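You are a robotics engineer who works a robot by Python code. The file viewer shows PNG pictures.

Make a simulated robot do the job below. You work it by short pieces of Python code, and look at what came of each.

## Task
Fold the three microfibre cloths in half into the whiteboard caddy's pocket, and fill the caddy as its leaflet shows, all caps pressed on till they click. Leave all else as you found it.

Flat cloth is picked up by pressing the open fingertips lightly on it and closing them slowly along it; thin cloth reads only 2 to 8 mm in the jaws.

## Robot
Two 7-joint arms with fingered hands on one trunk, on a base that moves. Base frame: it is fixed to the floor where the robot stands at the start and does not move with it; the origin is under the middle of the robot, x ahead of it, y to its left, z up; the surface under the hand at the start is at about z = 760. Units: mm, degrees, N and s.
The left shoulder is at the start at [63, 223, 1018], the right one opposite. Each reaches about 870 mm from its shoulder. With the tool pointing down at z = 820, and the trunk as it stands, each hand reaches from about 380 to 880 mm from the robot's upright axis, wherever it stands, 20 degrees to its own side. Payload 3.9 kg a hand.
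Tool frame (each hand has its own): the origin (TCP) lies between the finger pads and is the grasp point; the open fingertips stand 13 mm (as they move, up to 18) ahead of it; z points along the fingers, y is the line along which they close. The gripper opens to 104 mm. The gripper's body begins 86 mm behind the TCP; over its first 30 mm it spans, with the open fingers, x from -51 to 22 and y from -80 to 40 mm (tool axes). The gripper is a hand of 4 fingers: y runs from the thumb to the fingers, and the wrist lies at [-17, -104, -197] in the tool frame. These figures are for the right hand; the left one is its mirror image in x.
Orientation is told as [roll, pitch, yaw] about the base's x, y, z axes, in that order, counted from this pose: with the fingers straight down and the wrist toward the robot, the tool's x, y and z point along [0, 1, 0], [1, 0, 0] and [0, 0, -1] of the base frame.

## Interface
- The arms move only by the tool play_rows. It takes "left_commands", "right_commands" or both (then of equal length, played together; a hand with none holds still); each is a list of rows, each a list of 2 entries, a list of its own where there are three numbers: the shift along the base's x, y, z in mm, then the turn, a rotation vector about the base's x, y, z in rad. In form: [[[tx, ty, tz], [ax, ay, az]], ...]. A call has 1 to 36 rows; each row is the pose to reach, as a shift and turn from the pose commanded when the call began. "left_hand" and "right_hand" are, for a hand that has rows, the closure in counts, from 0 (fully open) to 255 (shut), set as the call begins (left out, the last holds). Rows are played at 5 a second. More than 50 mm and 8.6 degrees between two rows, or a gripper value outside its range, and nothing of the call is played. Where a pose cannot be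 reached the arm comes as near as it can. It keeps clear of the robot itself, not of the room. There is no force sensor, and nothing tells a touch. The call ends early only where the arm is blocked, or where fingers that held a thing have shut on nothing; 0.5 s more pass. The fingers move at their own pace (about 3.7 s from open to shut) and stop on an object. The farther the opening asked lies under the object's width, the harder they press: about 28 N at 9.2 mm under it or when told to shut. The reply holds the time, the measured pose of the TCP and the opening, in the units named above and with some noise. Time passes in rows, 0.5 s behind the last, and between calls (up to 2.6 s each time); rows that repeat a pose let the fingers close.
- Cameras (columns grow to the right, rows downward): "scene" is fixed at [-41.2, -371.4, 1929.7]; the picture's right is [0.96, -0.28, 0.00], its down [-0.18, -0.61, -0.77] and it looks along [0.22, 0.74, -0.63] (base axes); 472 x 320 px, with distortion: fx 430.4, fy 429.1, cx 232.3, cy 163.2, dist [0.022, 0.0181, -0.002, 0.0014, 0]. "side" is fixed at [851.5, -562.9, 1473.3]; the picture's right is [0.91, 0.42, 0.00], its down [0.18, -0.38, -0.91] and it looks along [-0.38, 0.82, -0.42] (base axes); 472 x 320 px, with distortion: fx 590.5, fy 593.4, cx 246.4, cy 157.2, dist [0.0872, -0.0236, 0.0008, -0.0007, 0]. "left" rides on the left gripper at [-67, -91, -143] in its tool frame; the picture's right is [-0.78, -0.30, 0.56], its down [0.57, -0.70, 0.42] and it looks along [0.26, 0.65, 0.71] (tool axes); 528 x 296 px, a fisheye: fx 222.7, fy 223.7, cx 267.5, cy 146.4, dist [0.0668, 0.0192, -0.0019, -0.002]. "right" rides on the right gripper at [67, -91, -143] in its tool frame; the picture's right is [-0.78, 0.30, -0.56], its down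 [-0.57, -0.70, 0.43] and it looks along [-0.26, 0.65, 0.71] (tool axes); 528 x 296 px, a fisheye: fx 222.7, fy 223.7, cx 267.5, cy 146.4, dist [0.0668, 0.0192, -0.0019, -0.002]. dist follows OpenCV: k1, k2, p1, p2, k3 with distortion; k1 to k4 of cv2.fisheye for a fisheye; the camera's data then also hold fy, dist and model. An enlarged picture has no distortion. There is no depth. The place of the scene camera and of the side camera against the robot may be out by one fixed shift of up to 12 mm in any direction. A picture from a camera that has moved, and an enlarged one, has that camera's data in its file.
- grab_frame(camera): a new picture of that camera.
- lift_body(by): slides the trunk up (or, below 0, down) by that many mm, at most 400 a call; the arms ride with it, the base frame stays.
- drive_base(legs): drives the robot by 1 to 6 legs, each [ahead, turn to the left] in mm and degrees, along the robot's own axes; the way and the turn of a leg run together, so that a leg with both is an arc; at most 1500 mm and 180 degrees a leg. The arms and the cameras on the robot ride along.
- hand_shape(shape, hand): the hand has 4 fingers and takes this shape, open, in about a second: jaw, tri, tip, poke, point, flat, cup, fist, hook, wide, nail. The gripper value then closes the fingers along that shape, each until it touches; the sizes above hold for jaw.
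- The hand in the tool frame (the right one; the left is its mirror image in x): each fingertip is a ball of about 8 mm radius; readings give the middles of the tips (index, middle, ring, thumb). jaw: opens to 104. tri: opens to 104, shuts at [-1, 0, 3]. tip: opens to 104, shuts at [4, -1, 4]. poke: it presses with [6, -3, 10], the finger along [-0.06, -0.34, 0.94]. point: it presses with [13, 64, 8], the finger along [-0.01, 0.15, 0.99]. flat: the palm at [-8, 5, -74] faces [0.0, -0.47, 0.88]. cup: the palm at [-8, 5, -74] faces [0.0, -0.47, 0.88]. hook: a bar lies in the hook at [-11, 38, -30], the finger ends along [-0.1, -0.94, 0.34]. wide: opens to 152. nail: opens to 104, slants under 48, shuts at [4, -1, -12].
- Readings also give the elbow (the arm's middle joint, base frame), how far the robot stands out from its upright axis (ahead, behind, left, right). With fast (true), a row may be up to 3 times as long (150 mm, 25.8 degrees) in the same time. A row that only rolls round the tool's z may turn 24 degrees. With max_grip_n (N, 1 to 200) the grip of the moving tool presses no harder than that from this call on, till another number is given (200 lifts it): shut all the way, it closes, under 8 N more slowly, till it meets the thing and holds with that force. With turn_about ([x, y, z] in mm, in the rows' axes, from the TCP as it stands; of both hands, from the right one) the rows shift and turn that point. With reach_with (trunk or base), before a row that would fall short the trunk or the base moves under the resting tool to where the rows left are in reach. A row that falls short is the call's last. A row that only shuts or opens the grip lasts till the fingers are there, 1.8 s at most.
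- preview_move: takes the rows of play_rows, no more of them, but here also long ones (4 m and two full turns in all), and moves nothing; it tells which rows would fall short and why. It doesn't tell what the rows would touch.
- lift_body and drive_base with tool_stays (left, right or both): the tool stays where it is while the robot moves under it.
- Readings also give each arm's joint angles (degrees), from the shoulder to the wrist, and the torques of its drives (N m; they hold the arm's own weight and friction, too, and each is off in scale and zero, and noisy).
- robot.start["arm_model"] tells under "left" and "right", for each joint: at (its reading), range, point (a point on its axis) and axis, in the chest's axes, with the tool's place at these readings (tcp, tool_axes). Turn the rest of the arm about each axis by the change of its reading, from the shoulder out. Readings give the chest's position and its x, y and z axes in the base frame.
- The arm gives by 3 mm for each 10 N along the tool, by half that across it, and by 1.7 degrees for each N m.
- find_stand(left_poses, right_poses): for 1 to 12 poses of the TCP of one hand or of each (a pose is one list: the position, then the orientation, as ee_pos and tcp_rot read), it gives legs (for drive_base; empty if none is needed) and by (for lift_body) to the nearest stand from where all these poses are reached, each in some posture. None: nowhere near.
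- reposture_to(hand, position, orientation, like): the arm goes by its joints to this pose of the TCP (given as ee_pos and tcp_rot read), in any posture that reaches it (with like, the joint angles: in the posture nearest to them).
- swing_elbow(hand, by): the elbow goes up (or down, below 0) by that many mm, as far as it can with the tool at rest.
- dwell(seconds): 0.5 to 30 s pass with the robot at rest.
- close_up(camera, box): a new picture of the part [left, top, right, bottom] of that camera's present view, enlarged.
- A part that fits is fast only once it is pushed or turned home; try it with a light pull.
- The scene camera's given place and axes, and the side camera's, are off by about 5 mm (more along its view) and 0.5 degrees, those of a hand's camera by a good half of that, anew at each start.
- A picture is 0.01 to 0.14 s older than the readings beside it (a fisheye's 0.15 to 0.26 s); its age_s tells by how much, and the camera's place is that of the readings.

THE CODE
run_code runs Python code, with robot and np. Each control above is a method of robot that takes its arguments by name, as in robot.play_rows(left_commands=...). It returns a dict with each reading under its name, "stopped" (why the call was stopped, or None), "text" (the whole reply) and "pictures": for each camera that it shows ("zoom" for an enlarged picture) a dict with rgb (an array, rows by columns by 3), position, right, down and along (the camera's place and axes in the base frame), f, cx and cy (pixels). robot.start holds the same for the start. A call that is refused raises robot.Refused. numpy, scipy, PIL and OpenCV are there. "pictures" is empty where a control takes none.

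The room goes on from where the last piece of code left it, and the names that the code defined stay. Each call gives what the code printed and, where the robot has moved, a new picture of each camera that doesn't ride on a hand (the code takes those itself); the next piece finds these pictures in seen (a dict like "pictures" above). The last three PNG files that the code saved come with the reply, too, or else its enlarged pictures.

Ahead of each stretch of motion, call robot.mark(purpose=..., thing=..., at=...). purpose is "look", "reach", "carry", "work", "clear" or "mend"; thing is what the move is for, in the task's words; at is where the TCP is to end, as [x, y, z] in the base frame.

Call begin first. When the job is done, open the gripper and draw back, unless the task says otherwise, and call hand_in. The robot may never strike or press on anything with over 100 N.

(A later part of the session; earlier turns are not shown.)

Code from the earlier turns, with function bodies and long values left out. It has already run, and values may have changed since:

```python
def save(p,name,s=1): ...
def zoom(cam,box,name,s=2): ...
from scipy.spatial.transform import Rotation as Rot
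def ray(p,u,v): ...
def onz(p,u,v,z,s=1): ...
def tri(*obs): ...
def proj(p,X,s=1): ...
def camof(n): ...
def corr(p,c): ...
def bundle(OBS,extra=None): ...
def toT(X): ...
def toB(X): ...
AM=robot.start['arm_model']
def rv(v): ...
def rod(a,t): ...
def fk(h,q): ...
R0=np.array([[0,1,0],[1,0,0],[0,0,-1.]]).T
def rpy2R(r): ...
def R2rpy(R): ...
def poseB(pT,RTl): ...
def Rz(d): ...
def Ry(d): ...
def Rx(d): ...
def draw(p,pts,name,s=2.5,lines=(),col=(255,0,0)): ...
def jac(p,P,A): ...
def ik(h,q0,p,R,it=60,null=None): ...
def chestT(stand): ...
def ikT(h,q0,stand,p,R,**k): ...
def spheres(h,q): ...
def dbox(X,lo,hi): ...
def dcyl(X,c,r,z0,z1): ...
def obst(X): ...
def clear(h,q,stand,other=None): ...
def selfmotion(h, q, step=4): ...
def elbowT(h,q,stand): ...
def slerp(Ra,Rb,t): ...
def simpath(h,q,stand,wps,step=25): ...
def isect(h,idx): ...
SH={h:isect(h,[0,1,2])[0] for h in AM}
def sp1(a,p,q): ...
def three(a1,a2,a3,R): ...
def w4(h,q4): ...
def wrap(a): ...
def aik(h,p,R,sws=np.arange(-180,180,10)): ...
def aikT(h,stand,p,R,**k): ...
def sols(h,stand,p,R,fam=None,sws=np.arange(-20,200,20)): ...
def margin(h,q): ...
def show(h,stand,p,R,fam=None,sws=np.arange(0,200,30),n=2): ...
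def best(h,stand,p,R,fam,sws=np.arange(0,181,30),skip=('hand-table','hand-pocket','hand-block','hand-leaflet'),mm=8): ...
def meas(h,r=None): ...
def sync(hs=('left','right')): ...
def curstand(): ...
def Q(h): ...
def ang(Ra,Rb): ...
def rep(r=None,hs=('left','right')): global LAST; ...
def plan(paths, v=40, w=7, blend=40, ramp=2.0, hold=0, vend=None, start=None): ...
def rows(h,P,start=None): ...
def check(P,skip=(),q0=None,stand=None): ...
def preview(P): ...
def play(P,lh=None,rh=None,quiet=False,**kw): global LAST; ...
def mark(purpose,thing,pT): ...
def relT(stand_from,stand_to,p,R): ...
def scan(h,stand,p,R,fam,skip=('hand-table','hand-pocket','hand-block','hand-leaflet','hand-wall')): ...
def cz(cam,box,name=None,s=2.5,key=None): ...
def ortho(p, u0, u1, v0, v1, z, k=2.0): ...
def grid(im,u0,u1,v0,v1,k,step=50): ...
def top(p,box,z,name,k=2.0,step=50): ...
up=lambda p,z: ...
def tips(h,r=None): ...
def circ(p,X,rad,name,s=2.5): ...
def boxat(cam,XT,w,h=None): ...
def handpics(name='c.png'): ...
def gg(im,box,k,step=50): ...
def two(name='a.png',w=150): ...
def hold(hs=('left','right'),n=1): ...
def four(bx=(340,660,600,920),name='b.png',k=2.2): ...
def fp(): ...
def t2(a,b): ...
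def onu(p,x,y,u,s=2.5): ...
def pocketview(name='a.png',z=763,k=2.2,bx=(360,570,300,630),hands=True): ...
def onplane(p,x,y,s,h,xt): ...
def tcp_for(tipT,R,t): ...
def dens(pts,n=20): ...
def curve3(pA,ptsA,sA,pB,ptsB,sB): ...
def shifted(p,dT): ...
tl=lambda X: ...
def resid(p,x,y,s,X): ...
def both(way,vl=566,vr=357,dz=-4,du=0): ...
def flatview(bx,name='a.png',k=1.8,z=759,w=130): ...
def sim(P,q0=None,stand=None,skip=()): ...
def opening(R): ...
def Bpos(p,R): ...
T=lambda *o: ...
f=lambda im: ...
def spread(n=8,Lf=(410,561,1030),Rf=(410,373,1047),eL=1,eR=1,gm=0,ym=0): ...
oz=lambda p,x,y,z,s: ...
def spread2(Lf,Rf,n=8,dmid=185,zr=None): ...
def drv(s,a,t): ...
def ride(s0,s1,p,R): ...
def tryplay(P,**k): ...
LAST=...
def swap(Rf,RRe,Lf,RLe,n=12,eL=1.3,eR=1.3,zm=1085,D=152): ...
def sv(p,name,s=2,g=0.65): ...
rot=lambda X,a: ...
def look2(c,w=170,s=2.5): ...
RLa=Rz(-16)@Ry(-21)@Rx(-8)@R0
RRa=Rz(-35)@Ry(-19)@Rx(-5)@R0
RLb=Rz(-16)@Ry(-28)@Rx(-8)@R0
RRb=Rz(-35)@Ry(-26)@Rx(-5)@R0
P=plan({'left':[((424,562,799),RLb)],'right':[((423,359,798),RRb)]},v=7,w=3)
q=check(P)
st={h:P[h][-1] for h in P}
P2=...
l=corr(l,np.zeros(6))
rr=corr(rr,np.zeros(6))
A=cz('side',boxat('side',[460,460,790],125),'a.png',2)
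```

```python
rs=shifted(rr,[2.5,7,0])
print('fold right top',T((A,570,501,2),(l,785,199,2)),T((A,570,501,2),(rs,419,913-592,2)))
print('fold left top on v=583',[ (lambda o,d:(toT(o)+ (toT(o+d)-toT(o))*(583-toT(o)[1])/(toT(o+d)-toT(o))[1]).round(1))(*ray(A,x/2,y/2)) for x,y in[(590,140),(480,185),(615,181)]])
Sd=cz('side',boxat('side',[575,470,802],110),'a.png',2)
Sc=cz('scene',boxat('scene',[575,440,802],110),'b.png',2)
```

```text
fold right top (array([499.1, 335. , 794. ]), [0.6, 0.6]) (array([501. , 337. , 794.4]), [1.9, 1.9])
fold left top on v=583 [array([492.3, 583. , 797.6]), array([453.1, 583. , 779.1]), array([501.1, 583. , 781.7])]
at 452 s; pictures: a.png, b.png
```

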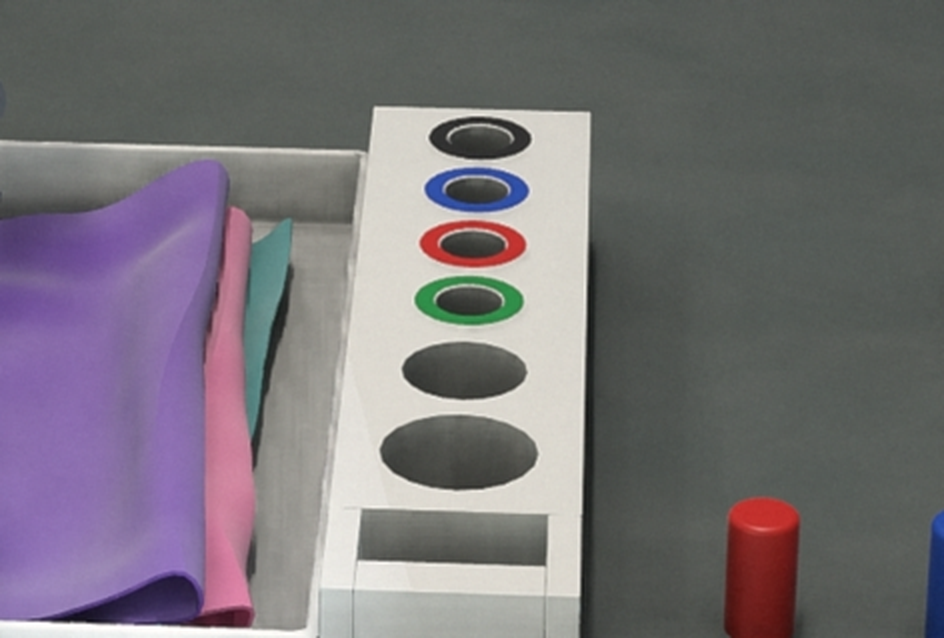

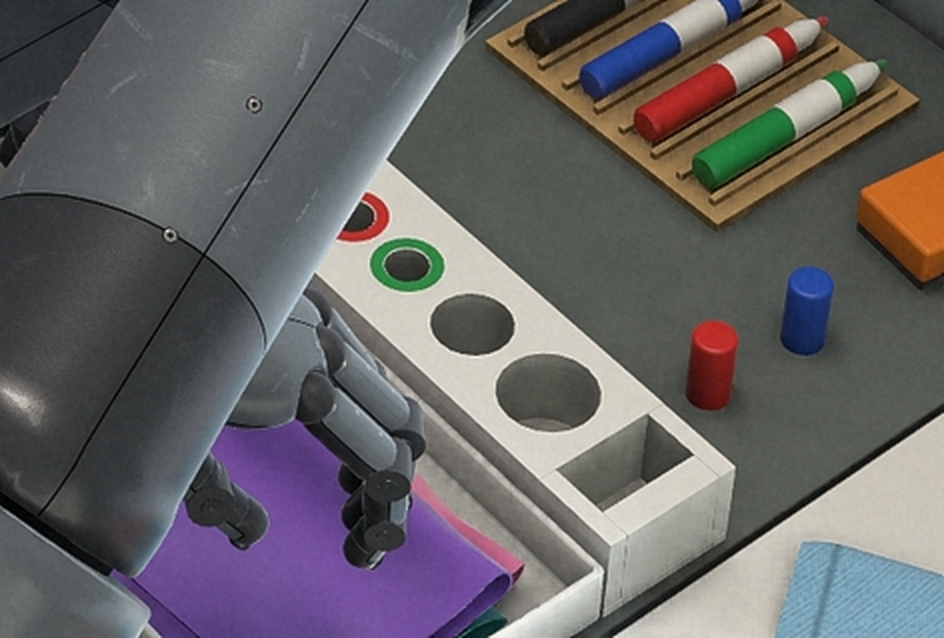

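```python
RLp=Rz(-12)@Ry(-4)@Rx(-8)@R0; RRp=Rz(-30)@Ry(-4)@Rx(6)@R0
pl=np.array([469,558,786.]); pr=np.array([478,371,785.])
for h,p,R in(('left',pl,RLp),('right',pr,RRp)): print(h,[(p+R@np.array(t)).round(0) for t in LAST[h+'_fingertips']])
P=plan({'left':[(pl+[0,0,38],RLp),(pl,RLp,8)],'right':[(pr+[0,0,38],RRp),(pr,RRp,8)]},v=20,w=5,blend=15,hold=2)
q=check(P)
print('holes side',[oz(Sd,x,y,802.3,2) for x,y in[(480,137),(477,189),(472,243),(469,300),(464,370),(459,452)]])
print('holes scene',[oz(Sc,x,y,802.3,2) for x,y in[(407,265),(472,324),(548,392)]])
```

```text
left [array([488., 545., 784.]), array([492., 564., 782.]), array([497., 583., 783.]), array([446., 562., 782.])]
right [array([502., 368., 784.]), array([492., 351., 782.]), array([483., 333., 784.]), array([458., 382., 781.])]
  sim left rows 13 err 0.1 margin 15 q [ 40.  41. -59. 107.  36. -52.  41.] el [ 61. 804. 970.] [(46, 'elbow-disp', 0), (51, 'cam-ocam', 5), (56, 'cam-owrist', 0), (56, 'hand-pocket', 10)]
  sim right rows 13 err 0.1 margin 19 q [ 107.   45. -128.  110. -118.   67.  -32.] el [ 378.  199. 1250.] [(51, 'cam-ocam', 5), (56, 'hand-pocket', 10), (56, 'wrist-ocam', 0), (78, 'hand-block', 10)]
holes side [array([576.6, 594. , 802.3]), array([575.9, 556.6, 802.3]), array([574.6, 519.4, 802.3]), array([574. , 481.9, 802.3]), array([572.9, 438. , 802.3]), array([572. , 389.5, 802.3])]
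holes scene [array([574.1, 481.1, 802.3]), array([573. , 437.9, 802.3]), array([572. , 389.7, 802.3])]
at 452 s; pictures: none, as the robot has not moved
```

```python
Sm=cz('side',boxat('side',[800,520,772],95),'a.png',2.5)
Sn=cz('scene',boxat('scene',[800,520,772],95),'b.png',2.5)
```

```text
at 452 s; pictures: a.png, b.png
```

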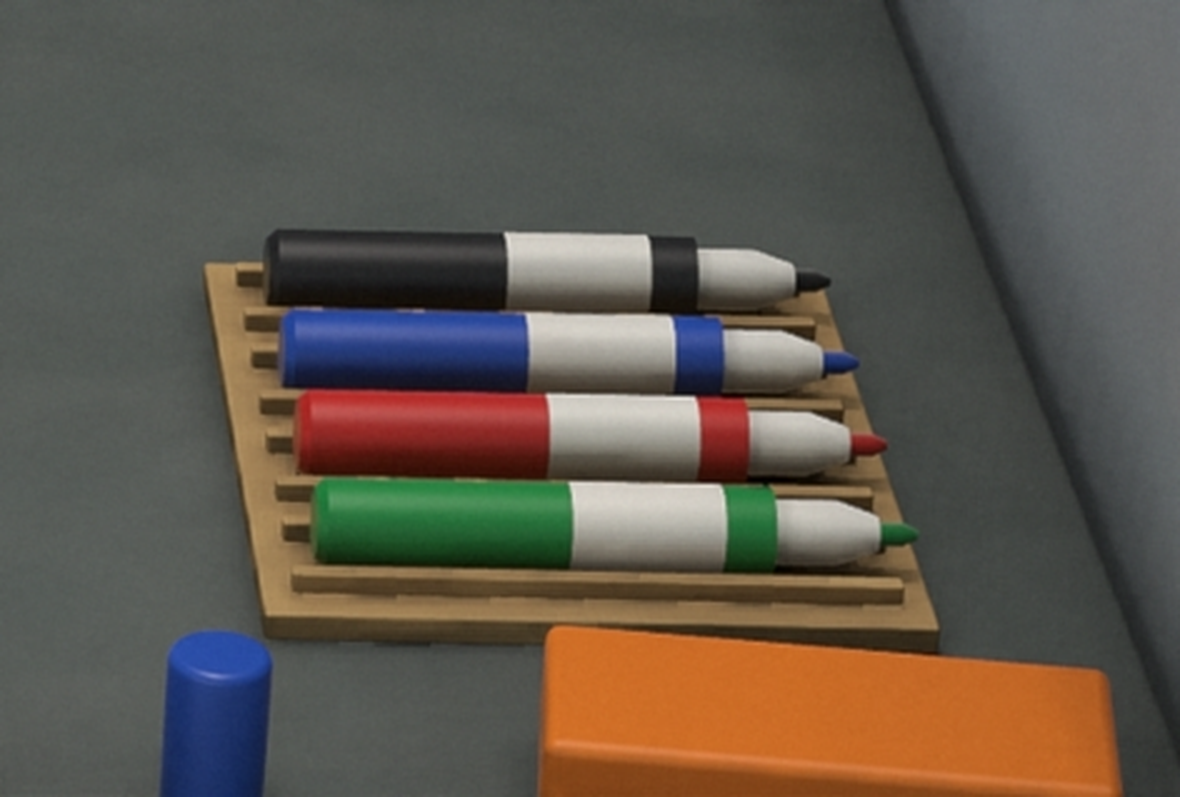

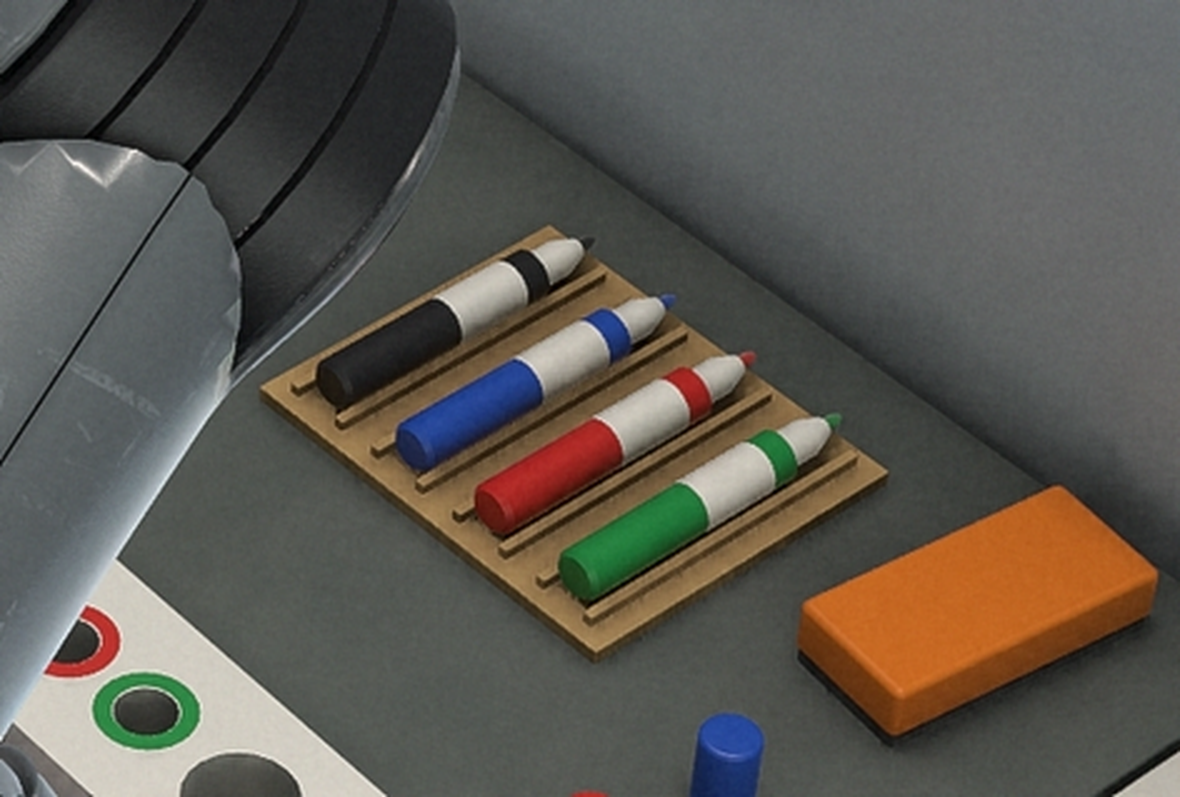

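```python
print('shoulder in chest',SH['left'],SH['right'])
Rpick=Rx(3)@Rz(90)@R0
RinsL=lambda phi:Rz(phi+90)@Rx(-90)@R0   # tool z heading phi, index up
def lean(hd,a): return Rz(hd)@Ry(-a)@R0
def bm(h,st,p,R,fam,skip=('hand-table','hand-pocket','hand-block','hand-leaflet','hand-wall','cam-wall')):
    o=(-99,-99,'')
    for sw,q in sols(h,st,p,R,fam,np.arange(0,181,30)):
        c=[x for x in clear(h,q,st) if x[1] not in skip][0]; m=margin(h,q)
        if min(m*1.5,c[0])>min(o[0]*1.5,o[1]): o=(int(m),c[0],c[1],int(sw))
    return o
import time; t0=time.time()
for st in [(125,430,-20,1132),(125,430,-20,1030),(125,430,-30,1080),(110,400,-15,1080),(140,400,-30,1080)]:
    print(st)
    print('  pick',[bm('left',st,(809,v,777),Rpick,-1) for v in(576,464)])
    for phi in(-20,-40,-60): print('  ins',phi,[bm('left',st,(575,v,860),RinsL(phi),-1) for v in(594,482)])
    print('  far',[bm('left',st,p,lean(hd,25),-1) for p,hd in(((398,1187,785),70),((599,1193,785),70),((619,1251,805),70))])
print(time.time()-t0)
```

```text
shoulder in chest [ 65.8 217.3   8.2] [  80.6 -215.    19.8]
(125, 430, -20, 1132)
Traceback (most recent call last):
  File "code310", line 14, in <module>
    print('  pick',[bm('left',st,(809,v,777),Rpick,-1) for v in(576,464)])
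                    ~~^^^^^^^^^^^^^^^^^^^^^^^^^^^^^^^^
  File "code310", line 7, in bm
    for sw,q in sols(h,st,p,R,fam,np.arange(0,181,30)):
                ~~~~^^^^^^^^^^^^^^^^^^^^^^^^^^^^^^^^^^
  File "code20", line 5, in sols
    Dd=np.array([np.linalg.norm(w4(h,x)-SH[h]) for x in Q4[::4]]); k=Dd.argmax(); q4=np.interp(-d,-Dd[k:],Q4[::4][k:]); q4=np.clip(q4,30,135)
                                ~~^^^^^
  File "code18", line 20, in w4
    def w4(h,q4): return PP[h][3]+rod(AX[h][3],np.radians(q4-AM[h]['at'][3]))@(WR[h]-PP[h][3])
                                                                               ~~^^^
TypeError: list indices must be integers or slices, not str
at 452 s; pictures: none, as the robot has not moved
```

```python
import linecache
WR={h:isect(h,[4,5,6])[0] for h in AM}
fnm=obst.__code__.co_filename; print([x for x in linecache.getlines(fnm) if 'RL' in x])
RL=Ry(25)
t0=time.time()
for st in [(125,430,-20,1132),(125,430,-20,1030),(125,430,-30,1080),(110,400,-15,1080),(140,400,-30,1080)]:
    print(st)
    print('  pick',[bm('left',st,(809,v,777),Rpick,-1) for v in(576,464)])
    for phi in(-20,-40,-60): print('  ins',phi,[bm('left',st,(575,v,860),RinsL(phi),-1) for v in(594,482)])
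    print('  far',[bm('left',st,p,lean(hd,25),-1) for p,hd in(((398,1187,785),70),((599,1193,785),70),((619,1251,805),70))])
print(time.time()-t0)
```

```text
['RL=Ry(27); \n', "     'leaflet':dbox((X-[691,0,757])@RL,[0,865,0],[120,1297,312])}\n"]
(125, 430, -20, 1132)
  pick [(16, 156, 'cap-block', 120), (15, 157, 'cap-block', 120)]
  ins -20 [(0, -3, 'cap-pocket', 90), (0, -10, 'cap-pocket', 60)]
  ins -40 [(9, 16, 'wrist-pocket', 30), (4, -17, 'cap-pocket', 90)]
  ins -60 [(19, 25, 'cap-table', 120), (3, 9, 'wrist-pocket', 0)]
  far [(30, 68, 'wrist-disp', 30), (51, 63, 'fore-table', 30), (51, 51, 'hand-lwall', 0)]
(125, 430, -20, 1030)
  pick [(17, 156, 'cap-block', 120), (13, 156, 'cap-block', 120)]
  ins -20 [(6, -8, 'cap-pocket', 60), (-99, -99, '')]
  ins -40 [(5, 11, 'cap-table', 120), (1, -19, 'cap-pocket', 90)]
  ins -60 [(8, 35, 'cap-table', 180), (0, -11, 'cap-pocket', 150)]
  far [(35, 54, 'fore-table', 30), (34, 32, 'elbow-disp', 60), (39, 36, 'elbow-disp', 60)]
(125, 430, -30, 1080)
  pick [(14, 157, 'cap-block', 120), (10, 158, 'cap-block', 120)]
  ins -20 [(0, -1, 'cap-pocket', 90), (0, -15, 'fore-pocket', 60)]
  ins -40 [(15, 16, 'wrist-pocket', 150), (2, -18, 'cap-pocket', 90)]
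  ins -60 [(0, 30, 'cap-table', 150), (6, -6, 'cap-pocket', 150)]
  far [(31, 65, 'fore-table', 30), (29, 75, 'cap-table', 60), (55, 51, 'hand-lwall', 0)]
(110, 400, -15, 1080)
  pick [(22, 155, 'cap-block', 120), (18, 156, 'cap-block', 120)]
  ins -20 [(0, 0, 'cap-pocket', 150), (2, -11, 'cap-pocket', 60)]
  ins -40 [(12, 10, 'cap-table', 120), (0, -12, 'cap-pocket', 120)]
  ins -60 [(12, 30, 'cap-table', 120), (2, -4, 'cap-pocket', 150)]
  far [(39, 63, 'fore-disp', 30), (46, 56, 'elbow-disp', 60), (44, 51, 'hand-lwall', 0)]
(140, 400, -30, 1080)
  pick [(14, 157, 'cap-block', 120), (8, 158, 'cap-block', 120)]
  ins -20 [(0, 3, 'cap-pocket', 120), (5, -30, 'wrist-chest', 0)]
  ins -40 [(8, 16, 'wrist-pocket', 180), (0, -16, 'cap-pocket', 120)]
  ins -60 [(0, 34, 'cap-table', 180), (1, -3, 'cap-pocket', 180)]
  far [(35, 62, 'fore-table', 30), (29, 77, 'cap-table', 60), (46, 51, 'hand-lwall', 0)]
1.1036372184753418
at 452 s; pictures: none, as the robot has not moved
```

```python
RL=Ry(27)
import itertools
res=[]
for st in itertools.product((70,110,140),(360,420,480,540),(-30,-15,0),(980,1060,1140)):
    pk=[bm('left',st,(806,v,777),Rpick,-1) for v in(576,464)]
    if min(p[0] for p in pk)<8: continue
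    for phi in(-65,-80,-95):
        ins=[bm('left',st,(575,v,860),RinsL(phi),-1) for v in(594,482)]
        sc=min(min(x[0]*1.5,x[1]) for x in pk+ins)
        res.append((sc,st,phi,pk,ins))
res.sort(key=lambda a:-a[0])
for r in res[:14]: print(r)
```

```text
(21.0, (70, 360, -30, 980), -95, [(18, 152, 'fore-block', 120), (14, 153, 'cap-block', 120)], [(17, 38, 'wrist-table', 60), (14, 21, 'flange-pocket', 150)])
(21.0, (70, 360, -30, 1060), -95, [(24, 153, 'cap-block', 120), (19, 154, 'cap-block', 120)], [(28, 38, 'wrist-table', 30), (14, 21, 'flange-pocket', 30)])
(21, (70, 360, -30, 1140), -95, [(25, 153, 'cap-block', 120), (20, 154, 'cap-block', 120)], [(31, 38, 'wrist-table', 30), (26, 21, 'flange-pocket', 30)])
(21, (70, 360, -15, 1060), -95, [(23, 153, 'fore-block', 120), (19, 152, 'fore-block', 120)], [(30, 38, 'wrist-table', 30), (17, 21, 'flange-pocket', 30)])
(21, (70, 360, -15, 1140), -95, [(29, 154, 'cap-block', 120), (25, 154, 'fore-block', 120)], [(40, 38, 'wrist-table', 30), (16, 21, 'flange-pocket', 0)])
(21, (70, 420, -30, 1060), -95, [(21, 153, 'cap-block', 120), (17, 154, 'cap-block', 120)], [(21, 38, 'wrist-table', 150), (19, 21, 'flange-pocket', 150)])
(21, (70, 420, -30, 1140), -95, [(22, 154, 'cap-block', 120), (20, 154, 'cap-block', 120)], [(29, 38, 'wrist-table', 30), (21, 21, 'flange-pocket', 30)])
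(21.0, (70, 420, -15, 1060), -95, [(21, 153, 'fore-block', 120), (17, 146, 'fore-block', 120)], [(26, 38, 'wrist-table', 120), (14, 21, 'flange-pocket', 30)])
(21, (70, 480, -30, 1060), -95, [(19, 154, 'cap-block', 120), (15, 154, 'cap-block', 120)], [(31, 38, 'wrist-table', 150), (25, 21, 'flange-pocket', 90)])
(21, (70, 480, -30, 1140), -95, [(20, 154, 'cap-block', 120), (22, 154, 'cap-block', 120)], [(44, 38, 'wrist-table', 150), (18, 21, 'flange-pocket', 30)])
(21.0, (110, 360, -30, 1060), -95, [(21, 154, 'cap-block', 120), (14, 155, 'cap-block', 120)], [(23, 38, 'wrist-table', 30), (26, 21, 'flange-pocket', 150)])
(21.0, (110, 360, -15, 980), -95, [(17, 153, 'fore-block', 120), (14, 153, 'cap-block', 60)], [(19, 38, 'wrist-table', 150), (18, 21, 'flange-pocket', 120)])
(21.0, (110, 360, -15, 1060), -95, [(22, 153, 'cap-block', 120), (18, 154, 'cap-block', 120)], [(24, 38, 'wrist-table', 60), (14, 21, 'flange-pocket', 60)])
(21, (110, 360, -15, 1140), -95, [(24, 153, 'cap-block', 120), (21, 154, 'cap-block', 120)], [(35, 38, 'wrist-table', 30), (24, 21, 'flange-pocket', 30)])
at 452 s; pictures: none, as the robot has not moved
```

```python
MV=dict(green=463.7,red=502,blue=539,black=576); HO=dict(black=(576.6,594),blue=(575.8,556.6),red=(574.8,519.2),green=(574,481.6))
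def cyc(c,phi,nxt=None):
    v=MV[c]; hu,hv=HO[c]; Ri=RinsL(phi)
    W=[((806,v,777),Rpick),((803,v,830),Rpick),((690,(v+hv)/2+20,915),slerp(Rpick,Ri,.5)),((hu,hv,905),Ri),((hu,hv,860),Ri),((hu,hv+20,915),Ri)]
    if nxt: W+=[((690,MV[nxt]+30,940),slerp(Rpick,Ri,.5)),((803,MV[nxt],830),Rpick)]
    return W
def simL(h,W,q0,st,p0,skip=('hand-table','hand-pocket','hand-block','hand-wall','cam-wall'),v=40,w=8):
    P=plan({h:W},v=v,w=w,start={h:p0},blend=0,ramp=.1); q=np.array(q0); mg=999; er=0; wc=(999,''); dq=0; qs=[]
    for p,R in P[h]:
        qn,e=ikT(h,q,st,p,R,it=20); dq=max(dq,abs(qn-q).max()); q=qn; er=max(er,e); mg=min(mg,margin(h,q)); qs.append(q)
        c=[x for x in clear(h,q,st) if x[1] not in skip][0]
        if c[0]<wc[0]: wc=c
    return round(er,1),round(mg),wc,round(dq),np.array(qs)
for st in [(70,360,-15,1140),(90,420,-20,1140),(90,460,-20,1140),(90,460,-20,1200),(50,400,-10,1140)]:
    for phi in(-100,):
        for sw,q0 in sols('left',st,(803,463.7,830),Rpick,None,np.arange(30,181,30)):
            if margin('left',q0)<5: continue
            o=simL('left',cyc('green',phi,'red')+cyc('red',phi,'blue')+cyc('blue',phi,'black')+cyc('black',phi),q0,st,(np.array([803,463.7,830.]),Rpick))
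            print(st,phi,sw,q0.round(0),o[:4],o[4][-1].round(0))
```

```text
(70, 360, -15, 1140) -100 30 [  60.   10.  -20.   34.   -5. -108.  117.] (np.float64(0.1), 2, (-29, 'elbow-chest'), 35) [   3.    6.   57.  106.   96. -103.   22.]
(70, 360, -15, 1140) -100 60 [  71.   27.  -48.   29. -151.  104.  -67.] (np.float64(415.7), 0, (-17, 'elbow-chest'), 117) [  -6.   13.   43.   95.  -87.   85. -167.]
(70, 360, -15, 1140) -100 90 [  70.   30.  -74.   48.   55. -106.  136.] (np.float64(278.7), 0, (6, 'cap-table'), 53) [-21.  94. -33. 100.  36.  64. 117.]
(70, 360, -15, 1140) -100 90 [  78.   28.  -78.   25. -122.   98.  -63.] (np.float64(278.8), 0, (30, 'fore-pocket'), 63) [  -7.   15.   39.   96.  -89.   79. -167.]
(70, 360, -15, 1140) -100 120 [  86.   31. -108.   51.   88.  -93.  141.] (np.float64(278.7), 0, (6, 'cap-table'), 58) [-23.  93. -29.  99.  34.  63. 119.]
(70, 360, -15, 1140) -100 120 [  85.   27. -109.   23.  -93.   93.  -62.] (np.float64(390.0), 0, (24, 'fore-table'), 139) [  -6.   13.   42.   95.  -87.   85. -167.]
(70, 360, -15, 1140) -100 150 [  97.   21. -142.   49.  120.  -80.  137.] (np.float64(278.7), 0, (6, 'cap-table'), 81) [-21.  94. -33. 100.  36.  64. 117.]
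(70, 360, -15, 1140) -100 150 [  90.   23. -139.   24.  -63.   87.  -63.] (np.float64(279.2), 0, (30, 'fore-table'), 90) [  -7.    9.   43.   98.  -87.   84. -167.]
(90, 420, -20, 1140) -100 60 [  83.   37. -101.   61.   84.  -99.  150.] (np.float64(233.7), 0, (3, 'cap-table'), 77) [-46.  97. -14. 112.  45.  60. 105.]
(90, 420, -20, 1140) -100 90 [  76.   34.  -77.   36. -121.  104.  -54.] (np.float64(249.7), 0, (22, 'elbow-disp'), 113) [ -13.    6.   42.  106.  -88.   81. -165.]
(90, 420, -20, 1140) -100 120 [  86.   36. -107.   61.   89.  -96.  150.] (np.float64(250.5), 0, (6, 'cap-table'), 84) [-46.  98. -14. 112.  46.  61. 105.]
(90, 420, -20, 1140) -100 120 [  86.   32. -107.   35.  -92.   96.  -53.] (np.float64(250.7), 0, (24, 'elbow-disp'), 116) [ -23.   15.   34.  107.  -72.   72. -165.]
(90, 420, -20, 1140) -100 150 [ 100.   25. -138.   58.  118.  -82.  146.] (np.float64(250.5), 0, (8, 'cap-table'), 78) [-46.  98. -14. 112.  46.  61. 105.]
(90, 420, -20, 1140) -100 150 [  94.   28. -137.   35.  -64.   87.  -54.] (np.float64(374.2), 0, (40, 'wrist-table'), 132) [  85.  103. -146.   97. -126.  -74.  -65.]
(90, 460, -20, 1140) -100 60 [  73.   23.  -50.   27. -149.  108.  -60.] (np.float64(262.8), 0, (-8, 'elbow-disp'), 93) [ -17.   -1.   38.  109.  -83.   79. -171.]
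(90, 460, -20, 1140) -100 90 [  72.   26.  -75.   48.   60. -110.  144.] (np.float64(248.4), 0, (-15, 'elbow-disp'), 27) [-39.  59.  -0. 109.  -6.  45. 140.]
(90, 460, -20, 1140) -100 90 [  80.   23.  -80.   23. -119.  102.  -57.] (np.float64(249.0), 0, (-8, 'elbow-disp'), 87) [ -15.    1.   39.  106.  -82.   82. -171.]
(90, 460, -20, 1140) -100 120 [  87.   27. -109.   50.   93.  -97.  148.] (np.float64(248.3), 0, (-15, 'elbow-disp'), 37) [-39.  59.  -0. 109.  -6.  45. 140.]
(90, 460, -20, 1140) -100 120 [  86.   22. -110.   21.  -89.   97.  -56.] (np.float64(263.2), 1, (-7, 'elbow-disp'), 86) [ -15.    1.   39.  106.  -82.   83. -171.]
(90, 460, -20, 1140) -100 150 [  98.   17. -141.   47.  124.  -85.  143.] (np.float64(248.3), 0, (-15, 'elbow-disp'), 39) [-39.  59.  -0. 109.  -6.  45. 140.]
(90, 460, -20, 1140) -100 150 [  91.   19. -139.   23.  -60.   92.  -57.] (np.float64(263.4), 0, (-6, 'elbow-disp'), 87) [ -27.   20.   25.  112.  -72.   61. -163.]
(90, 460, -20, 1200) -100 30 [ 68.   5. -47.  15.  26. -99. 131.] (np.float64(48.3), 0, (5, 'cap-table'), 85) [-32.  49.  -4.  97. -16.  51. 141.]
(90, 460, -20, 1200) -100 30 [ 69.   9.   2.  14. 156.  99. -66.] (np.float64(762.8), 0, (-29, 'elbow-chest'), 91) [  75.  -22.  106.  120.  160.  115. -167.]
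(90, 460, -20, 1200) -100 60 [  66.    9.  -54.   22.   33. -102.  133.] (np.float64(402.8), 0, (3, 'cap-table'), 109) [-32.  49.  -4.  97. -16.  51. 141.]
(90, 460, -20, 1200) -100 90 [  70.   17.  -80.   32.   61. -101.  141.] (np.float64(308.4), 0, (5, 'cap-table'), 35) [-32.  49.  -5.  97. -16.  51. 141.]
(90, 460, -20, 1200) -100 120 [  80.   18. -110.   35.   91.  -93.  144.] (np.float64(685.9), 0, (4, 'cap-table'), 55) [-32.  49.  -4.  97. -17.  51. 142.]
(90, 460, -20, 1200) -100 150 [  86.   11. -138.   31.  120.  -86.  141.] (np.float64(87.9), 0, (-36, 'elbow-chest'), 98) [-17.   3.  39. 112. 102. -83.  12.]
at 452 s; pictures: none, as the robot has not moved
```

```python
for st in [(70,360,-15,1140),(120,400,-15,1140)]:
    show_=lambda p,R:[print('   ',sw,q.round(0),'m%d'%margin('left',q),elbowT('left',q,st).round(0),[x for x in clear('left',q,st) if not x[1].startswith('hand')][:2]) for sw,q in sols('left',st,p,R,None,np.arange(0,181,30))]
    print(st,'pick'); show_((803,500,830),Rpick)
    for v in(594,482):
        print('ins',v); show_((575,v,860),RinsL(-100))
```

```text
(70, 360, -15, 1140) pick
    0 [  58.    3.   11.   35.  -38. -104.  106.] m11 [ 450.  461. 1010.] [(15, 'cam-wall'), (131, 'fore-block')]
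    0 [ 54.  13.  10.  51. 145. 110. -89.] m4 [ 460.  513. 1003.] [(15, 'cam-wall'), (149, 'elbow-pocket')]
    30 [  55.   14.  -18.   41.   -7. -109.  113.] m5 [ 459.  500. 1006.] [(15, 'cam-wall'), (131, 'fore-block')]
    30 [ 56.  21.  -6.  47. 164. 111. -82.] m0 [ 472.  538. 1021.] [(15, 'cam-wall'), (163, 'elbow-block')]
    60 [  58.   26.  -44.   49.   24. -111.  124.] m3 [ 475.  544. 1026.] [(15, 'cam-wall'), (152, 'fore-block')]
    60 [  66.   33.  -45.   38. -153.  106.  -68.] m9 [ 494.  559. 1078.] [(15, 'cam-wall'), (210, 'elbow-chest')]
    90 [  68.   36.  -73.   55.   55. -106.  136.] m9 [ 493.  571. 1078.] [(15, 'cam-wall'), (214, 'elbow-chest')]
    90 [  76.   36.  -76.   33. -124.   99.  -63.] m16 [ 501.  552. 1114.] [(15, 'cam-wall'), (215, 'elbow-chest')]
    120 [  85.   38. -107.   58.   85.  -92.  142.] m22 [ 504.  555. 1147.] [(15, 'cam-wall'), (218, 'elbow-chest')]
    120 [  85.   34. -107.   31.  -95.   91.  -61.] m23 [ 504.  536. 1142.] [(15, 'cam-wall'), (212, 'elbow-chest')]
    150 [  98.   28. -140.   56.  115.  -78.  139.] m7 [ 498.  497. 1191.] [(15, 'cam-wall'), (198, 'elbow-chest')]
    150 [  92.   30. -137.   32.  -66.   84.  -62.] m9 [ 502.  515. 1163.] [(15, 'cam-wall'), (206, 'elbow-chest')]
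ins 594
    0 [   1.    3.   54.  100.   93. -101.   14.] m13 [229. 588. 853.] [(38, 'wrist-table'), (48, 'fore-pocket')]
    30 [-15.  22.  34.  98. 115. -80.   8.] m35 [175. 691. 882.] [(38, 'wrist-table'), (146, 'elbow-chest')]
    60 [-23.  46.  18.  95. 142. -64.  -6.] m21 [174. 780. 954.] [(38, 'wrist-table'), (107, 'elbow-disp')]
    60 [-19.  37.  10.  80. -41.  70. 159.] m12 [176. 746. 919.] [(-8, 'cap-table'), (141, 'elbow-disp')]
    90 [-23.  61.   6.  91. 164. -59. -19.] m0 [ 201.  818. 1011.] [(38, 'wrist-table'), (70, 'elbow-disp')]
    90 [-23.  59. -10.  86.  -9.  60. 141.] m30 [193. 808. 992.] [(1, 'cap-table'), (79, 'elbow-disp')]
    120 [  -2.   88.  -39.   84. -153.  -65.  -47.] m11 [ 287.  831. 1109.] [(38, 'wrist-table'), (122, 'elbow-disp')]
    120 [-13.  83. -40.  94.  29.  61. 117.] m50 [ 256.  836. 1087.] [(20, 'cap-table'), (94, 'elbow-disp')]
    120 [170. 138. 137.  85.  24.  65. 118.] m0 [ 260.  814. 1092.] [(19, 'cap-table'), (114, 'elbow-disp')]
    150 [  57.   89. -118.   80. -127.  -78.  -61.] m29 [ 367.  795. 1157.] [(38, 'wrist-table'), (140, 'cap-leaflet')]
    150 [  51.   92. -120.   99.   55.   75.  100.] m26 [ 348.  807. 1157.] [(37, 'cap-table'), (164, 'wrist-leaflet')]
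ins 482
    0 [ -7.  -5.  36. 112.  89. -86.  14.] m18 [182. 554. 850.] [(22, 'flange-pocket'), (34, 'elbow-chest')]
    30 [-18.  20.  19. 111. 111. -63.  10.] m33 [156. 680. 879.] [(22, 'flange-pocket'), (38, 'wrist-table')]
    60 [-21.  48.   5. 107. 142. -45.  -7.] m21 [185. 780. 953.] [(22, 'flange-pocket'), (38, 'wrist-table')]
    60 [-19.  36.  -3.  93. -40.  52. 157.] m14 [172. 738. 913.] [(-7, 'cap-table'), (22, 'flange-pocket')]
    90 [  -7.   77.  -26.   98. -164.  -44.  -44.] m0 [ 273.  826. 1063.] [(22, 'flange-pocket'), (38, 'wrist-table')]
    90 [-18.  62. -24. 101.   3.  42. 129.] m42 [216. 809. 997.] [(10, 'cap-table'), (17, 'cap-pocket')]
    90 [168. 147. 143.  97.  17.  47. 117.] m0 [ 246.  800. 1051.] [(19, 'cap-pocket'), (20, 'cap-table')]
    120 [  23.   88.  -67.   95. -138.  -53.  -62.] m25 [ 333.  813. 1116.] [(22, 'flange-pocket'), (38, 'wrist-table')]
    120 [ 12.  87. -67. 110.  49.  50.  97.] m33 [ 309.  823. 1104.] [(22, 'flange-pocket'), (38, 'wrist-table')]
    150 [  75.   79. -137.   91. -111.  -72.  -75.] m9 [ 418.  754. 1169.] [(22, 'flange-pocket'), (38, 'wrist-table')]
    150 [  73.   83. -139.  112.   71.   69.   85.] m8 [ 400.  770. 1171.] [(22, 'flange-pocket'), (38, 'wrist-table')]
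(120, 400, -15, 1140) pick
    0 [  48.   -4.    7.   52.  -41. -112.  105.] m2 [462. 487. 966.] [(15, 'cam-wall'), (101, 'fore-block')]
    0 [ 47.  -6.  23.  71. 121. 112. -98.] m2 [455. 489. 958.] [(15, 'cam-wall'), (102, 'elbow-chest')]
    30 [  49.   -6.   12.   51.  -47. -110.  103.] m4 [459. 477. 969.] [(15, 'cam-wall'), (103, 'fore-block')]
    60 [  77.   43.  -89.   73.   73. -104.  152.] m10 [ 550.  626. 1123.] [(15, 'cam-wall'), (227, 'elbow-chest')]
    60 [  63.   36.  -50.   54. -146.  114.  -58.] m0 [ 538.  621. 1066.] [(15, 'cam-wall'), (212, 'elbow-pocket')]
    90 [  67.   40.  -74.   72.   60. -112.  148.] m3 [ 541.  631. 1081.] [(15, 'cam-wall'), (222, 'elbow-chest')]
    90 [  74.   40.  -75.   51. -122.  106.  -51.] m9 [ 550.  616. 1114.] [(15, 'cam-wall'), (223, 'elbow-chest')]
    120 [  88.   41. -107.   74.   87.  -95.  154.] m18 [ 553.  606. 1168.] [(15, 'cam-wall'), (222, 'elbow-chest')]
    120 [  88.   39. -107.   49.  -94.   94.  -48.] m20 [ 554.  592. 1165.] [(15, 'cam-wall'), (218, 'elbow-chest')]
    150 [ 105.   30. -137.   72.  113.  -78.  150.] m9 [ 542.  536. 1226.] [(15, 'cam-wall'), (192, 'elbow-chest')]
    150 [ 100.   32. -137.   50.  -67.   83.  -50.] m9 [ 549.  553. 1203.] [(15, 'cam-wall'), (202, 'elbow-chest')]
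ins 594
    0 [  -6.   -7.   51.  113.   93. -101.   14.] m13 [228. 589. 850.] [(28, 'elbow-chest'), (38, 'wrist-table')]
    30 [-23.  15.  32. 111. 113. -78.   9.] m32 [171. 704. 879.] [(38, 'wrist-table'), (106, 'elbow-chest')]
    60 [-32.  40.  19. 108. 139. -59.  -5.] m25 [172. 808. 951.] [(38, 'wrist-table'), (79, 'elbow-disp')]
    60 [-28.  32.  10.  93. -44.  65. 159.] m12 [172. 773. 918.] [(-8, 'cap-table'), (114, 'elbow-disp')]
    90 [-33.  59.   9. 104. 164. -53. -22.] m0 [ 209.  860. 1018.] [(31, 'elbow-disp'), (38, 'wrist-table')]
    90 [-33.  56.  -8.  98. -11.  54. 138.] m33 [198. 848. 997.] [(3, 'cap-table'), (39, 'elbow-disp')]
    120 [ -16.   89.  -29.   96. -151.  -59.  -54.] m12 [ 310.  879. 1117.] [(38, 'wrist-table'), (114, 'elbow-disp')]
    120 [-27.  83. -31. 106.  29.  55. 110.] m37 [ 275.  883. 1094.] [(27, 'cap-table'), (76, 'elbow-disp')]
    120 [ 167.  131.  147.   89. -155.  -62.  -54.] m0 [ 315.  862. 1126.] [(38, 'wrist-table'), (130, 'elbow-disp')]
    120 [156. 135. 144. 100.  26.  59. 109.] m3 [ 285.  864. 1108.] [(27, 'cap-table'), (101, 'elbow-disp')]
    150 [  57.   93. -120.   93. -126.  -74.  -71.] m26 [ 404.  842. 1169.] [(38, 'wrist-table'), (132, 'cap-leaflet')]
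    150 [  51.   96. -123.  112.   55.   71.   90.] m23 [ 385.  853. 1170.] [(38, 'wrist-table'), (164, 'wrist-leaflet')]
ins 482
    0 [-18. -11.  28. 122.  88. -83.  13.] m12 [175. 574. 859.] [(2, 'elbow-chest'), (22, 'flange-pocket')]
    30 [-27.  17.  13. 121. 108. -58.   9.] m23 [157. 710. 886.] [(22, 'flange-pocket'), (38, 'wrist-table')]
    60 [-28.  46.   3. 118. 141. -39.  -9.] m23 [200. 821. 958.] [(22, 'flange-pocket'), (38, 'wrist-table')]
    60 [-27.  34.  -6. 103. -41.  46. 155.] m17 [180. 775. 917.] [(-6, 'cap-table'), (22, 'flange-pocket')]
    90 [ -15.   75.  -21.  108. -164.  -38.  -50.] m0 [ 297.  870. 1055.] [(22, 'flange-pocket'), (38, 'wrist-table')]
    90 [-24.  62. -26. 113.   8.  35. 119.] m31 [ 242.  855. 1003.] [(18, 'cap-table'), (18, 'cap-pocket')]
    90 [160. 147. 144. 109.  20.  40. 107.] m0 [ 273.  846. 1054.] [(22, 'flange-pocket'), (30, 'cap-table')]
    120 [  22.   89.  -70.  105. -132.  -50.  -73.] m32 [ 378.  856. 1117.] [(22, 'flange-pocket'), (38, 'wrist-table')]
    120 [ 11.  89. -70. 122.  57.  47.  84.] m22 [ 355.  865. 1111.] [(22, 'flange-pocket'), (38, 'wrist-table')]
    150 [  77.   78. -141.  101. -106.  -71.  -86.] m5 [ 472.  789. 1170.] [(22, 'flange-pocket'), (38, 'wrist-table')]
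    150 [  76.   82. -143.  122.   76.   68.   73.] m3 [ 456.  804. 1174.] [(22, 'flange-pocket'), (38, 'wrist-table')]
at 452 s; pictures: none, as the robot has not moved
```

```python
def fkT(h,q,st):
    Rc,c=chestT(st); p,R,_,_=fk(h,q); return Rc@p+c,Rc@R
st=(100,390,-15,1140)
qa,_=ikT('left',np.array([85,38,-107,58,85,-92,142.]),st,(803,500,850),Rpick)
qb,_=ikT('left',np.array([51,92,-120,99,55,75,100.]),st,(575,520,905),RinsL(-100))
print(qa.round(0),qb.round(0))
for t in np.linspace(0,1,9):
    p,R=fkT('left',qa+t*(qb-qa),st); print(round(t,2),p.round(0),'z',R[:,2].round(2),'tip',-R[:,0].round(2),'slerp diff',round(ang(R,slerp(Rpick,RinsL(-100),t))),R2rpy(R))
print(ang(Rpick,RinsL(-100)))
```

```text
[  88.   41. -106.   69.   86.  -96.  149.] [  56.  100. -118.  123.   60.   58.   89.]
0.0 [803. 500. 850.] z [-0.   0.1 -1. ] tip [ 1. -0.  0.] slerp diff 0 [-0. -3. 90.]
0.12 [812. 507. 793.] z [-0.  -0.2 -1. ] tip [ 1.  -0.2  0. ] slerp diff 8 [-1.5  9.5 78.5]
0.25 [806. 507. 752.] z [-0.  -0.4 -0.9] tip [ 0.9 -0.4  0.1] slerp diff 15 [-6.9 20.7 65.3]
0.38 [785. 502. 730.] z [-0.1 -0.6 -0.8] tip [ 0.8 -0.5  0.2] slerp diff 20 [-17.   29.6  49.5]
0.5 [753. 496. 727.] z [-0.1 -0.7 -0.7] tip [ 0.7 -0.6  0.4] slerp diff 23 [-32.   34.1  31.2]
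0.62 [712. 491. 746.] z [-0.2 -0.8 -0.6] tip [ 0.5 -0.5  0.6] slerp diff 23 [-49.4  32.6  12.9]
0.75 [667. 492. 784.] z [-0.2 -0.9 -0.4] tip [ 0.4 -0.4  0.8] slerp diff 19 [-65.4  25.3  -1.1]
0.88 [621. 501. 838.] z [-0.2 -1.  -0.2] tip [ 0.2 -0.2  0.9] slerp diff 11 [-78.6  13.7  -8.8]
1.0 [575. 520. 905.] z [-0.2 -1.  -0. ] tip [0. 0. 1.] slerp diff 0 [-90.   0. -10.]
127.76871574282208
at 452 s; pictures: none, as the robot has not moved
```

```python
def cyc2(c,phi,Rm,dm,nxt=None):
    v=MV[c]; hu,hv=HO[c]; Ri=RinsL(phi); mid=np.array([700,(v+hv)/2,885])+dm
    W=[((806,v,777),Rpick),((803,v,825),Rpick),(mid,Rm),((hu,hv,895),Ri),((hu,hv,860),Ri),((hu,hv+25,905),Ri)]
    if nxt: W+=[(mid+[0,30,20],Rm),((803,MV[nxt],825),Rpick)]
    return W
Rm0=fkT('left',(qa+qb)/2,st)[1]
out=[]; t0=time.time()
for st in [(70,360,-15,1140),(100,390,-15,1140),(70,390,-25,1140),(70,360,-5,1140),(100,400,-25,1080),(70,360,-15,1080),(110,430,-20,1180)]:
  for sw,q0 in sols('left',st,(803,463.7,825),Rpick,-1,[120,135]):
    for k in (0,1,1.6):
        Rm=Rot.from_rotvec(k*Rot.from_matrix(Rm0@slerp(Rpick,RinsL(-100),.5).T).as_rotvec()).as_matrix()@slerp(Rpick,RinsL(-100),.5)
        o=simL('left',cyc2('green',-100,Rm,[0,0,0],'red'),q0,st,(np.array([803,463.7,825.]),Rpick))
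        print(st,sw,k,q0.round(0),o[:4],'mid',o[4][len(o[4])//2].round(0),'end',o[4][-1].round(0))
print(time.time()-t0)
```

```text
(70, 360, -15, 1140) 120 0 [  85.   31. -108.   51.   87.  -93.  141.] (np.float64(0.1), 0, (16, 'cap-table'), 44) mid [-21.  53. -13. 100. -16.  43. 145.] end [  67.   36.  -72.   55.   54. -105.  136.]
(70, 360, -15, 1140) 120 1 [  85.   31. -108.   51.   87.  -93.  141.] (np.float64(78.9), 1, (41, 'flange-pocket'), 79) mid [  47.   93. -106.  116.   61.   57.   90.] end [  97.   29. -137.   56.  112.  -79.  139.]
(70, 360, -15, 1140) 120 1.6 [  85.   31. -108.   51.   87.  -93.  141.] (np.float64(0.1), 10, (23, 'flange-pocket'), 68) mid [-21.  49.   4. 107. 144. -45.  -8.] end [  68.   36.  -74.   55.   55. -105.  136.]
(70, 360, -15, 1140) 135 0 [  92.   27. -126.   50.  104.  -86.  140.] (np.float64(0.1), 0, (16, 'cap-table'), 46) mid [-21.  52. -12. 100. -17.  43. 145.] end [  67.   36.  -72.   55.   54. -105.  136.]
(70, 360, -15, 1140) 135 1 [  92.   27. -126.   50.  104.  -86.  140.] (np.float64(75.9), 9, (41, 'flange-pocket'), 68) mid [ 17.  92. -71. 114.  53.  50.  96.] end [  95.   31. -132.   56.  107.  -81.  140.]
(70, 360, -15, 1140) 135 1.6 [  92.   27. -126.   50.  104.  -86.  140.] (np.float64(0.1), 8, (23, 'flange-pocket'), 63) mid [-20.  54.   1. 106. 153. -43. -14.] end [  68.   37.  -75.   55.   57. -104.  136.]
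(100, 390, -15, 1140) 120 0 [  87.   33. -107.   61.   88.  -95.  149.] (np.float64(0.1), 0, (16, 'cap-table'), 36) mid [-25.  49. -13. 107. -21.  39. 145.] end [  64.   37.  -68.   64.   52. -111.  142.]
(100, 390, -15, 1140) 120 1 [  87.   33. -107.   61.   88.  -95.  149.] (np.float64(0.1), 12, (28, 'cap-pocket'), 57) mid [-23.  63. -22. 112.   5.  35. 125.] end [  80.   41.  -96.   67.   77. -100.  148.]
(100, 390, -15, 1140) 120 1.6 [  87.   33. -107.   61.   88.  -95.  149.] (np.float64(0.1), 6, (23, 'flange-pocket'), 51) mid [-25.  50.   1. 114. 146. -39. -11.] end [  67.   38.  -73.   65.   57. -109.  143.]
(100, 390, -15, 1140) 135 0 [  95.   29. -123.   60.  102.  -87.  148.] (np.float64(0.1), 0, (15, 'cap-table'), 35) mid [-25.  47. -11. 106. -25.  40. 147.] end [  64.   37.  -68.   64.   52. -111.  141.]
(100, 390, -15, 1140) 135 1 [  95.   29. -123.   60.  102.  -87.  148.] (np.float64(222.7), 0, (26, 'cap-table'), 63) mid [-24.  60. -20. 111.  -1.  35. 130.] end [-60. 147.  44. 111.  90. -70. 157.]
(100, 390, -15, 1140) 135 1.6 [  95.   29. -123.   60.  102.  -87.  148.] (np.float64(0.1), 6, (23, 'flange-pocket'), 52) mid [-24.  54.  -1. 112. 153. -37. -16.] end [  67.   38.  -74.   65.   58. -109.  143.]
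(70, 390, -25, 1140) 120 0 [  83.   47. -106.   66.   86.  -94.  149.] (np.float64(173.3), 1, (18, 'cap-table'), 79) mid [-35.  47.  -2. 106. -16.  41. 142.] end [-64. 143.  40. 103.  92. -72. 155.]
(70, 390, -25, 1140) 120 1 [  83.   47. -106.   66.   86.  -94.  149.] (np.float64(191.3), 0, (41, 'flange-pocket'), 101) mid [  74.   96. -144.  120.   71.   69.   81.] end [-59. 141.  36. 107.  91. -70. 156.]
(70, 390, -25, 1140) 120 1.6 [  83.   47. -106.   66.   86.  -94.  149.] (np.float64(195.5), 1, (23, 'flange-pocket'), 112) mid [  49.   96. -118.  118.   69.   66.   82.] end [-63. 146.  38. 102.  94. -71. 155.]
(70, 390, -25, 1140) 135 0 [  92.   43. -123.   65.  100.  -86.  149.] (np.float64(173.6), 0, (19, 'cap-table'), 99) mid [-35.  49.  -3. 106. -14.  41. 140.] end [-66. 142.  42. 103.  90. -73. 155.]
(70, 390, -25, 1140) 135 1 [  92.   43. -123.   65.  100.  -86.  149.] (np.float64(191.8), 3, (41, 'flange-pocket'), 87) mid [  66.   98. -135.  121.   70.   67.   82.] end [-60. 140.  37. 107.  90. -71. 156.]
(70, 390, -25, 1140) 135 1.6 [  92.   43. -123.   65.  100.  -86.  149.] (np.float64(234.5), 0, (106, 'elbow-jug'), 43) mid [  97.  130. -126.  144.  123.    2.   42.] end [  85.   53. -111.   71.   88.  -91.  149.]
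(100, 400, -25, 1080) 120 0 [  91.   55. -107.   80.   90.  -99.  155.] (np.float64(567.8), 0, (41, 'flange-pocket'), 86) mid [  68.  114. -133.  134.   62.   57.   84.] end [ 59. 147. -91. 144.  92. -13.  97.]
(100, 400, -25, 1080) 120 1 [  91.   55. -107.   80.   90.  -99.  155.] (np.float64(122.0), 0, (41, 'flange-pocket'), 59) mid [  82.  114. -147.  134.   61.   56.   84.] end [-61. 146.  43. 102.  97. -80. 154.]
(100, 400, -25, 1080) 120 1.6 [  91.   55. -107.   80.   90.  -99.  155.] (np.float64(119.1), 1, (82, 'elbow-disp'), 22) mid [ 118.  146. -144.  135.  153.  -23.    2.] end [  79.   62.  -90.   85.   78. -106.  152.]
(100, 400, -25, 1080) 135 0 [ 102.   50. -125.   80.  102.  -90.  153.] (np.float64(484.6), 0, (41, 'flange-pocket'), 83) mid [  81.  114. -146.  134.   61.   56.   84.] end [-13. 137. -30. 124. 150.  -5.  73.]
(100, 400, -25, 1080) 135 1 [ 102.   50. -125.   80.  102.  -90.  153.] (np.float64(158.1), 0, (129, 'elbow-disp'), 42) mid [ 108.  135. -132.  139.  159.  -15.    6.] end [-62. 145.  45. 102.  96. -81. 154.]
(100, 400, -25, 1080) 135 1.6 [ 102.   50. -125.   80.  102.  -90.  153.] (np.float64(119.2), 0, (80, 'elbow-disp'), 29) mid [ 119.  147. -145.  136.  151.  -23.    4.] end [  80.   62.  -92.   85.   79. -105.  153.]
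(70, 360, -15, 1080) 120 0 [  91.   36. -106.   57.   88.  -98.  141.] (np.float64(218.3), 4, (19, 'cap-table'), 97) mid [-25.  66. -11. 112.  -0.  37. 139.] end [-60. 142.  47. 108.  88. -75. 150.]
(70, 360, -15, 1080) 120 1 [  91.   36. -106.   57.   88.  -98.  141.] (np.float64(180.6), 0, (98, 'elbow-jug'), 30) mid [ 106.  134. -125.  144.  141.  -10.   28.] end [  94.   41. -114.   63.   93.  -93.  141.]
(70, 360, -15, 1080) 120 1.6 [  91.   36. -106.   57.   88.  -98.  141.] (np.float64(211.4), 1, (23, 'flange-pocket'), 102) mid [  50.  100. -105.  121.   60.   54.   93.] end [ 107.   29. -145.   61.  121.  -78.  136.]
(70, 360, -15, 1080) 135 0 [  98.   32. -124.   57.  104.  -90.  140.] (np.float64(524.9), 0, (39, 'flange-block'), 115) mid [  89.   98. -146.  123.   64.   58.   91.] end [ 56.  84. -91.  90. 159.  16.  27.]
(70, 360, -15, 1080) 135 1 [  98.   32. -124.   57.  104.  -90.  140.] (np.float64(190.8), 0, (41, 'flange-pocket'), 97) mid [  69.  102. -124.  124.   61.   55.   94.] end [-66. 146.  52. 102.  89. -77. 150.]
(70, 360, -15, 1080) 135 1.6 [  98.   32. -124.   57.  104.  -90.  140.] (np.float64(193.6), 2, (108, 'elbow-jug'), 28) mid [  91.  124. -109.  140.  162.  -10.   13.] end [ 102.   35. -132.   62.  108.  -84.  139.]
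(110, 430, -20, 1180) 120 0 [  83.   33. -108.   61.   88.  -94.  154.] (np.float64(0.1), 0, (16, 'cap-table'), 23) mid [-29.  35.  -9. 103. -33.  41. 146.] end [  58.   37.  -65.   65.   49. -111.  146.]
(110, 430, -20, 1180) 120 1 [  83.   33. -108.   61.   88.  -94.  154.] (np.float64(0.1), 0, (21, 'cap-table'), 54) mid [-29.  42. -14. 105. -21.  38. 137.] end [  65.   40.  -78.   67.   62. -106.  150.]
(110, 430, -20, 1180) 120 1.6 [  83.   33. -108.   61.   88.  -94.  154.] (np.float64(48.6), 5, (21, 'cap-pocket'), 91) mid [-24.  58. -28. 108.  11.  35. 112.] end [  94.   34. -128.   68.  104.  -81.  154.]
(110, 430, -20, 1180) 135 0 [  91.   29. -123.   61.  103.  -86.  153.] (np.float64(0.1), 0, (16, 'cap-table'), 26) mid [-29.  35.  -9. 103. -33.  41. 146.] end [  58.   37.  -65.   65.   49. -111.  146.]
(110, 430, -20, 1180) 135 1 [  91.   29. -123.   61.  103.  -86.  153.] (np.float64(0.1), 2, (22, 'cap-table'), 64) mid [-29.  44. -16. 106. -18.  37. 135.] end [  65.   40.  -79.   67.   62. -106.  151.]
(110, 430, -20, 1180) 135 1.6 [  91.   29. -123.   61.  103.  -86.  153.] (np.float64(0.1), 0, (20, 'cap-pocket'), 100) mid [-25.  55. -26. 107.   7.  35. 115.] end [  98.   29. -138.   67.  114.  -76.  152.]
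2.2503390312194824
at 452 s; pictures: none, as the robot has not moved
```

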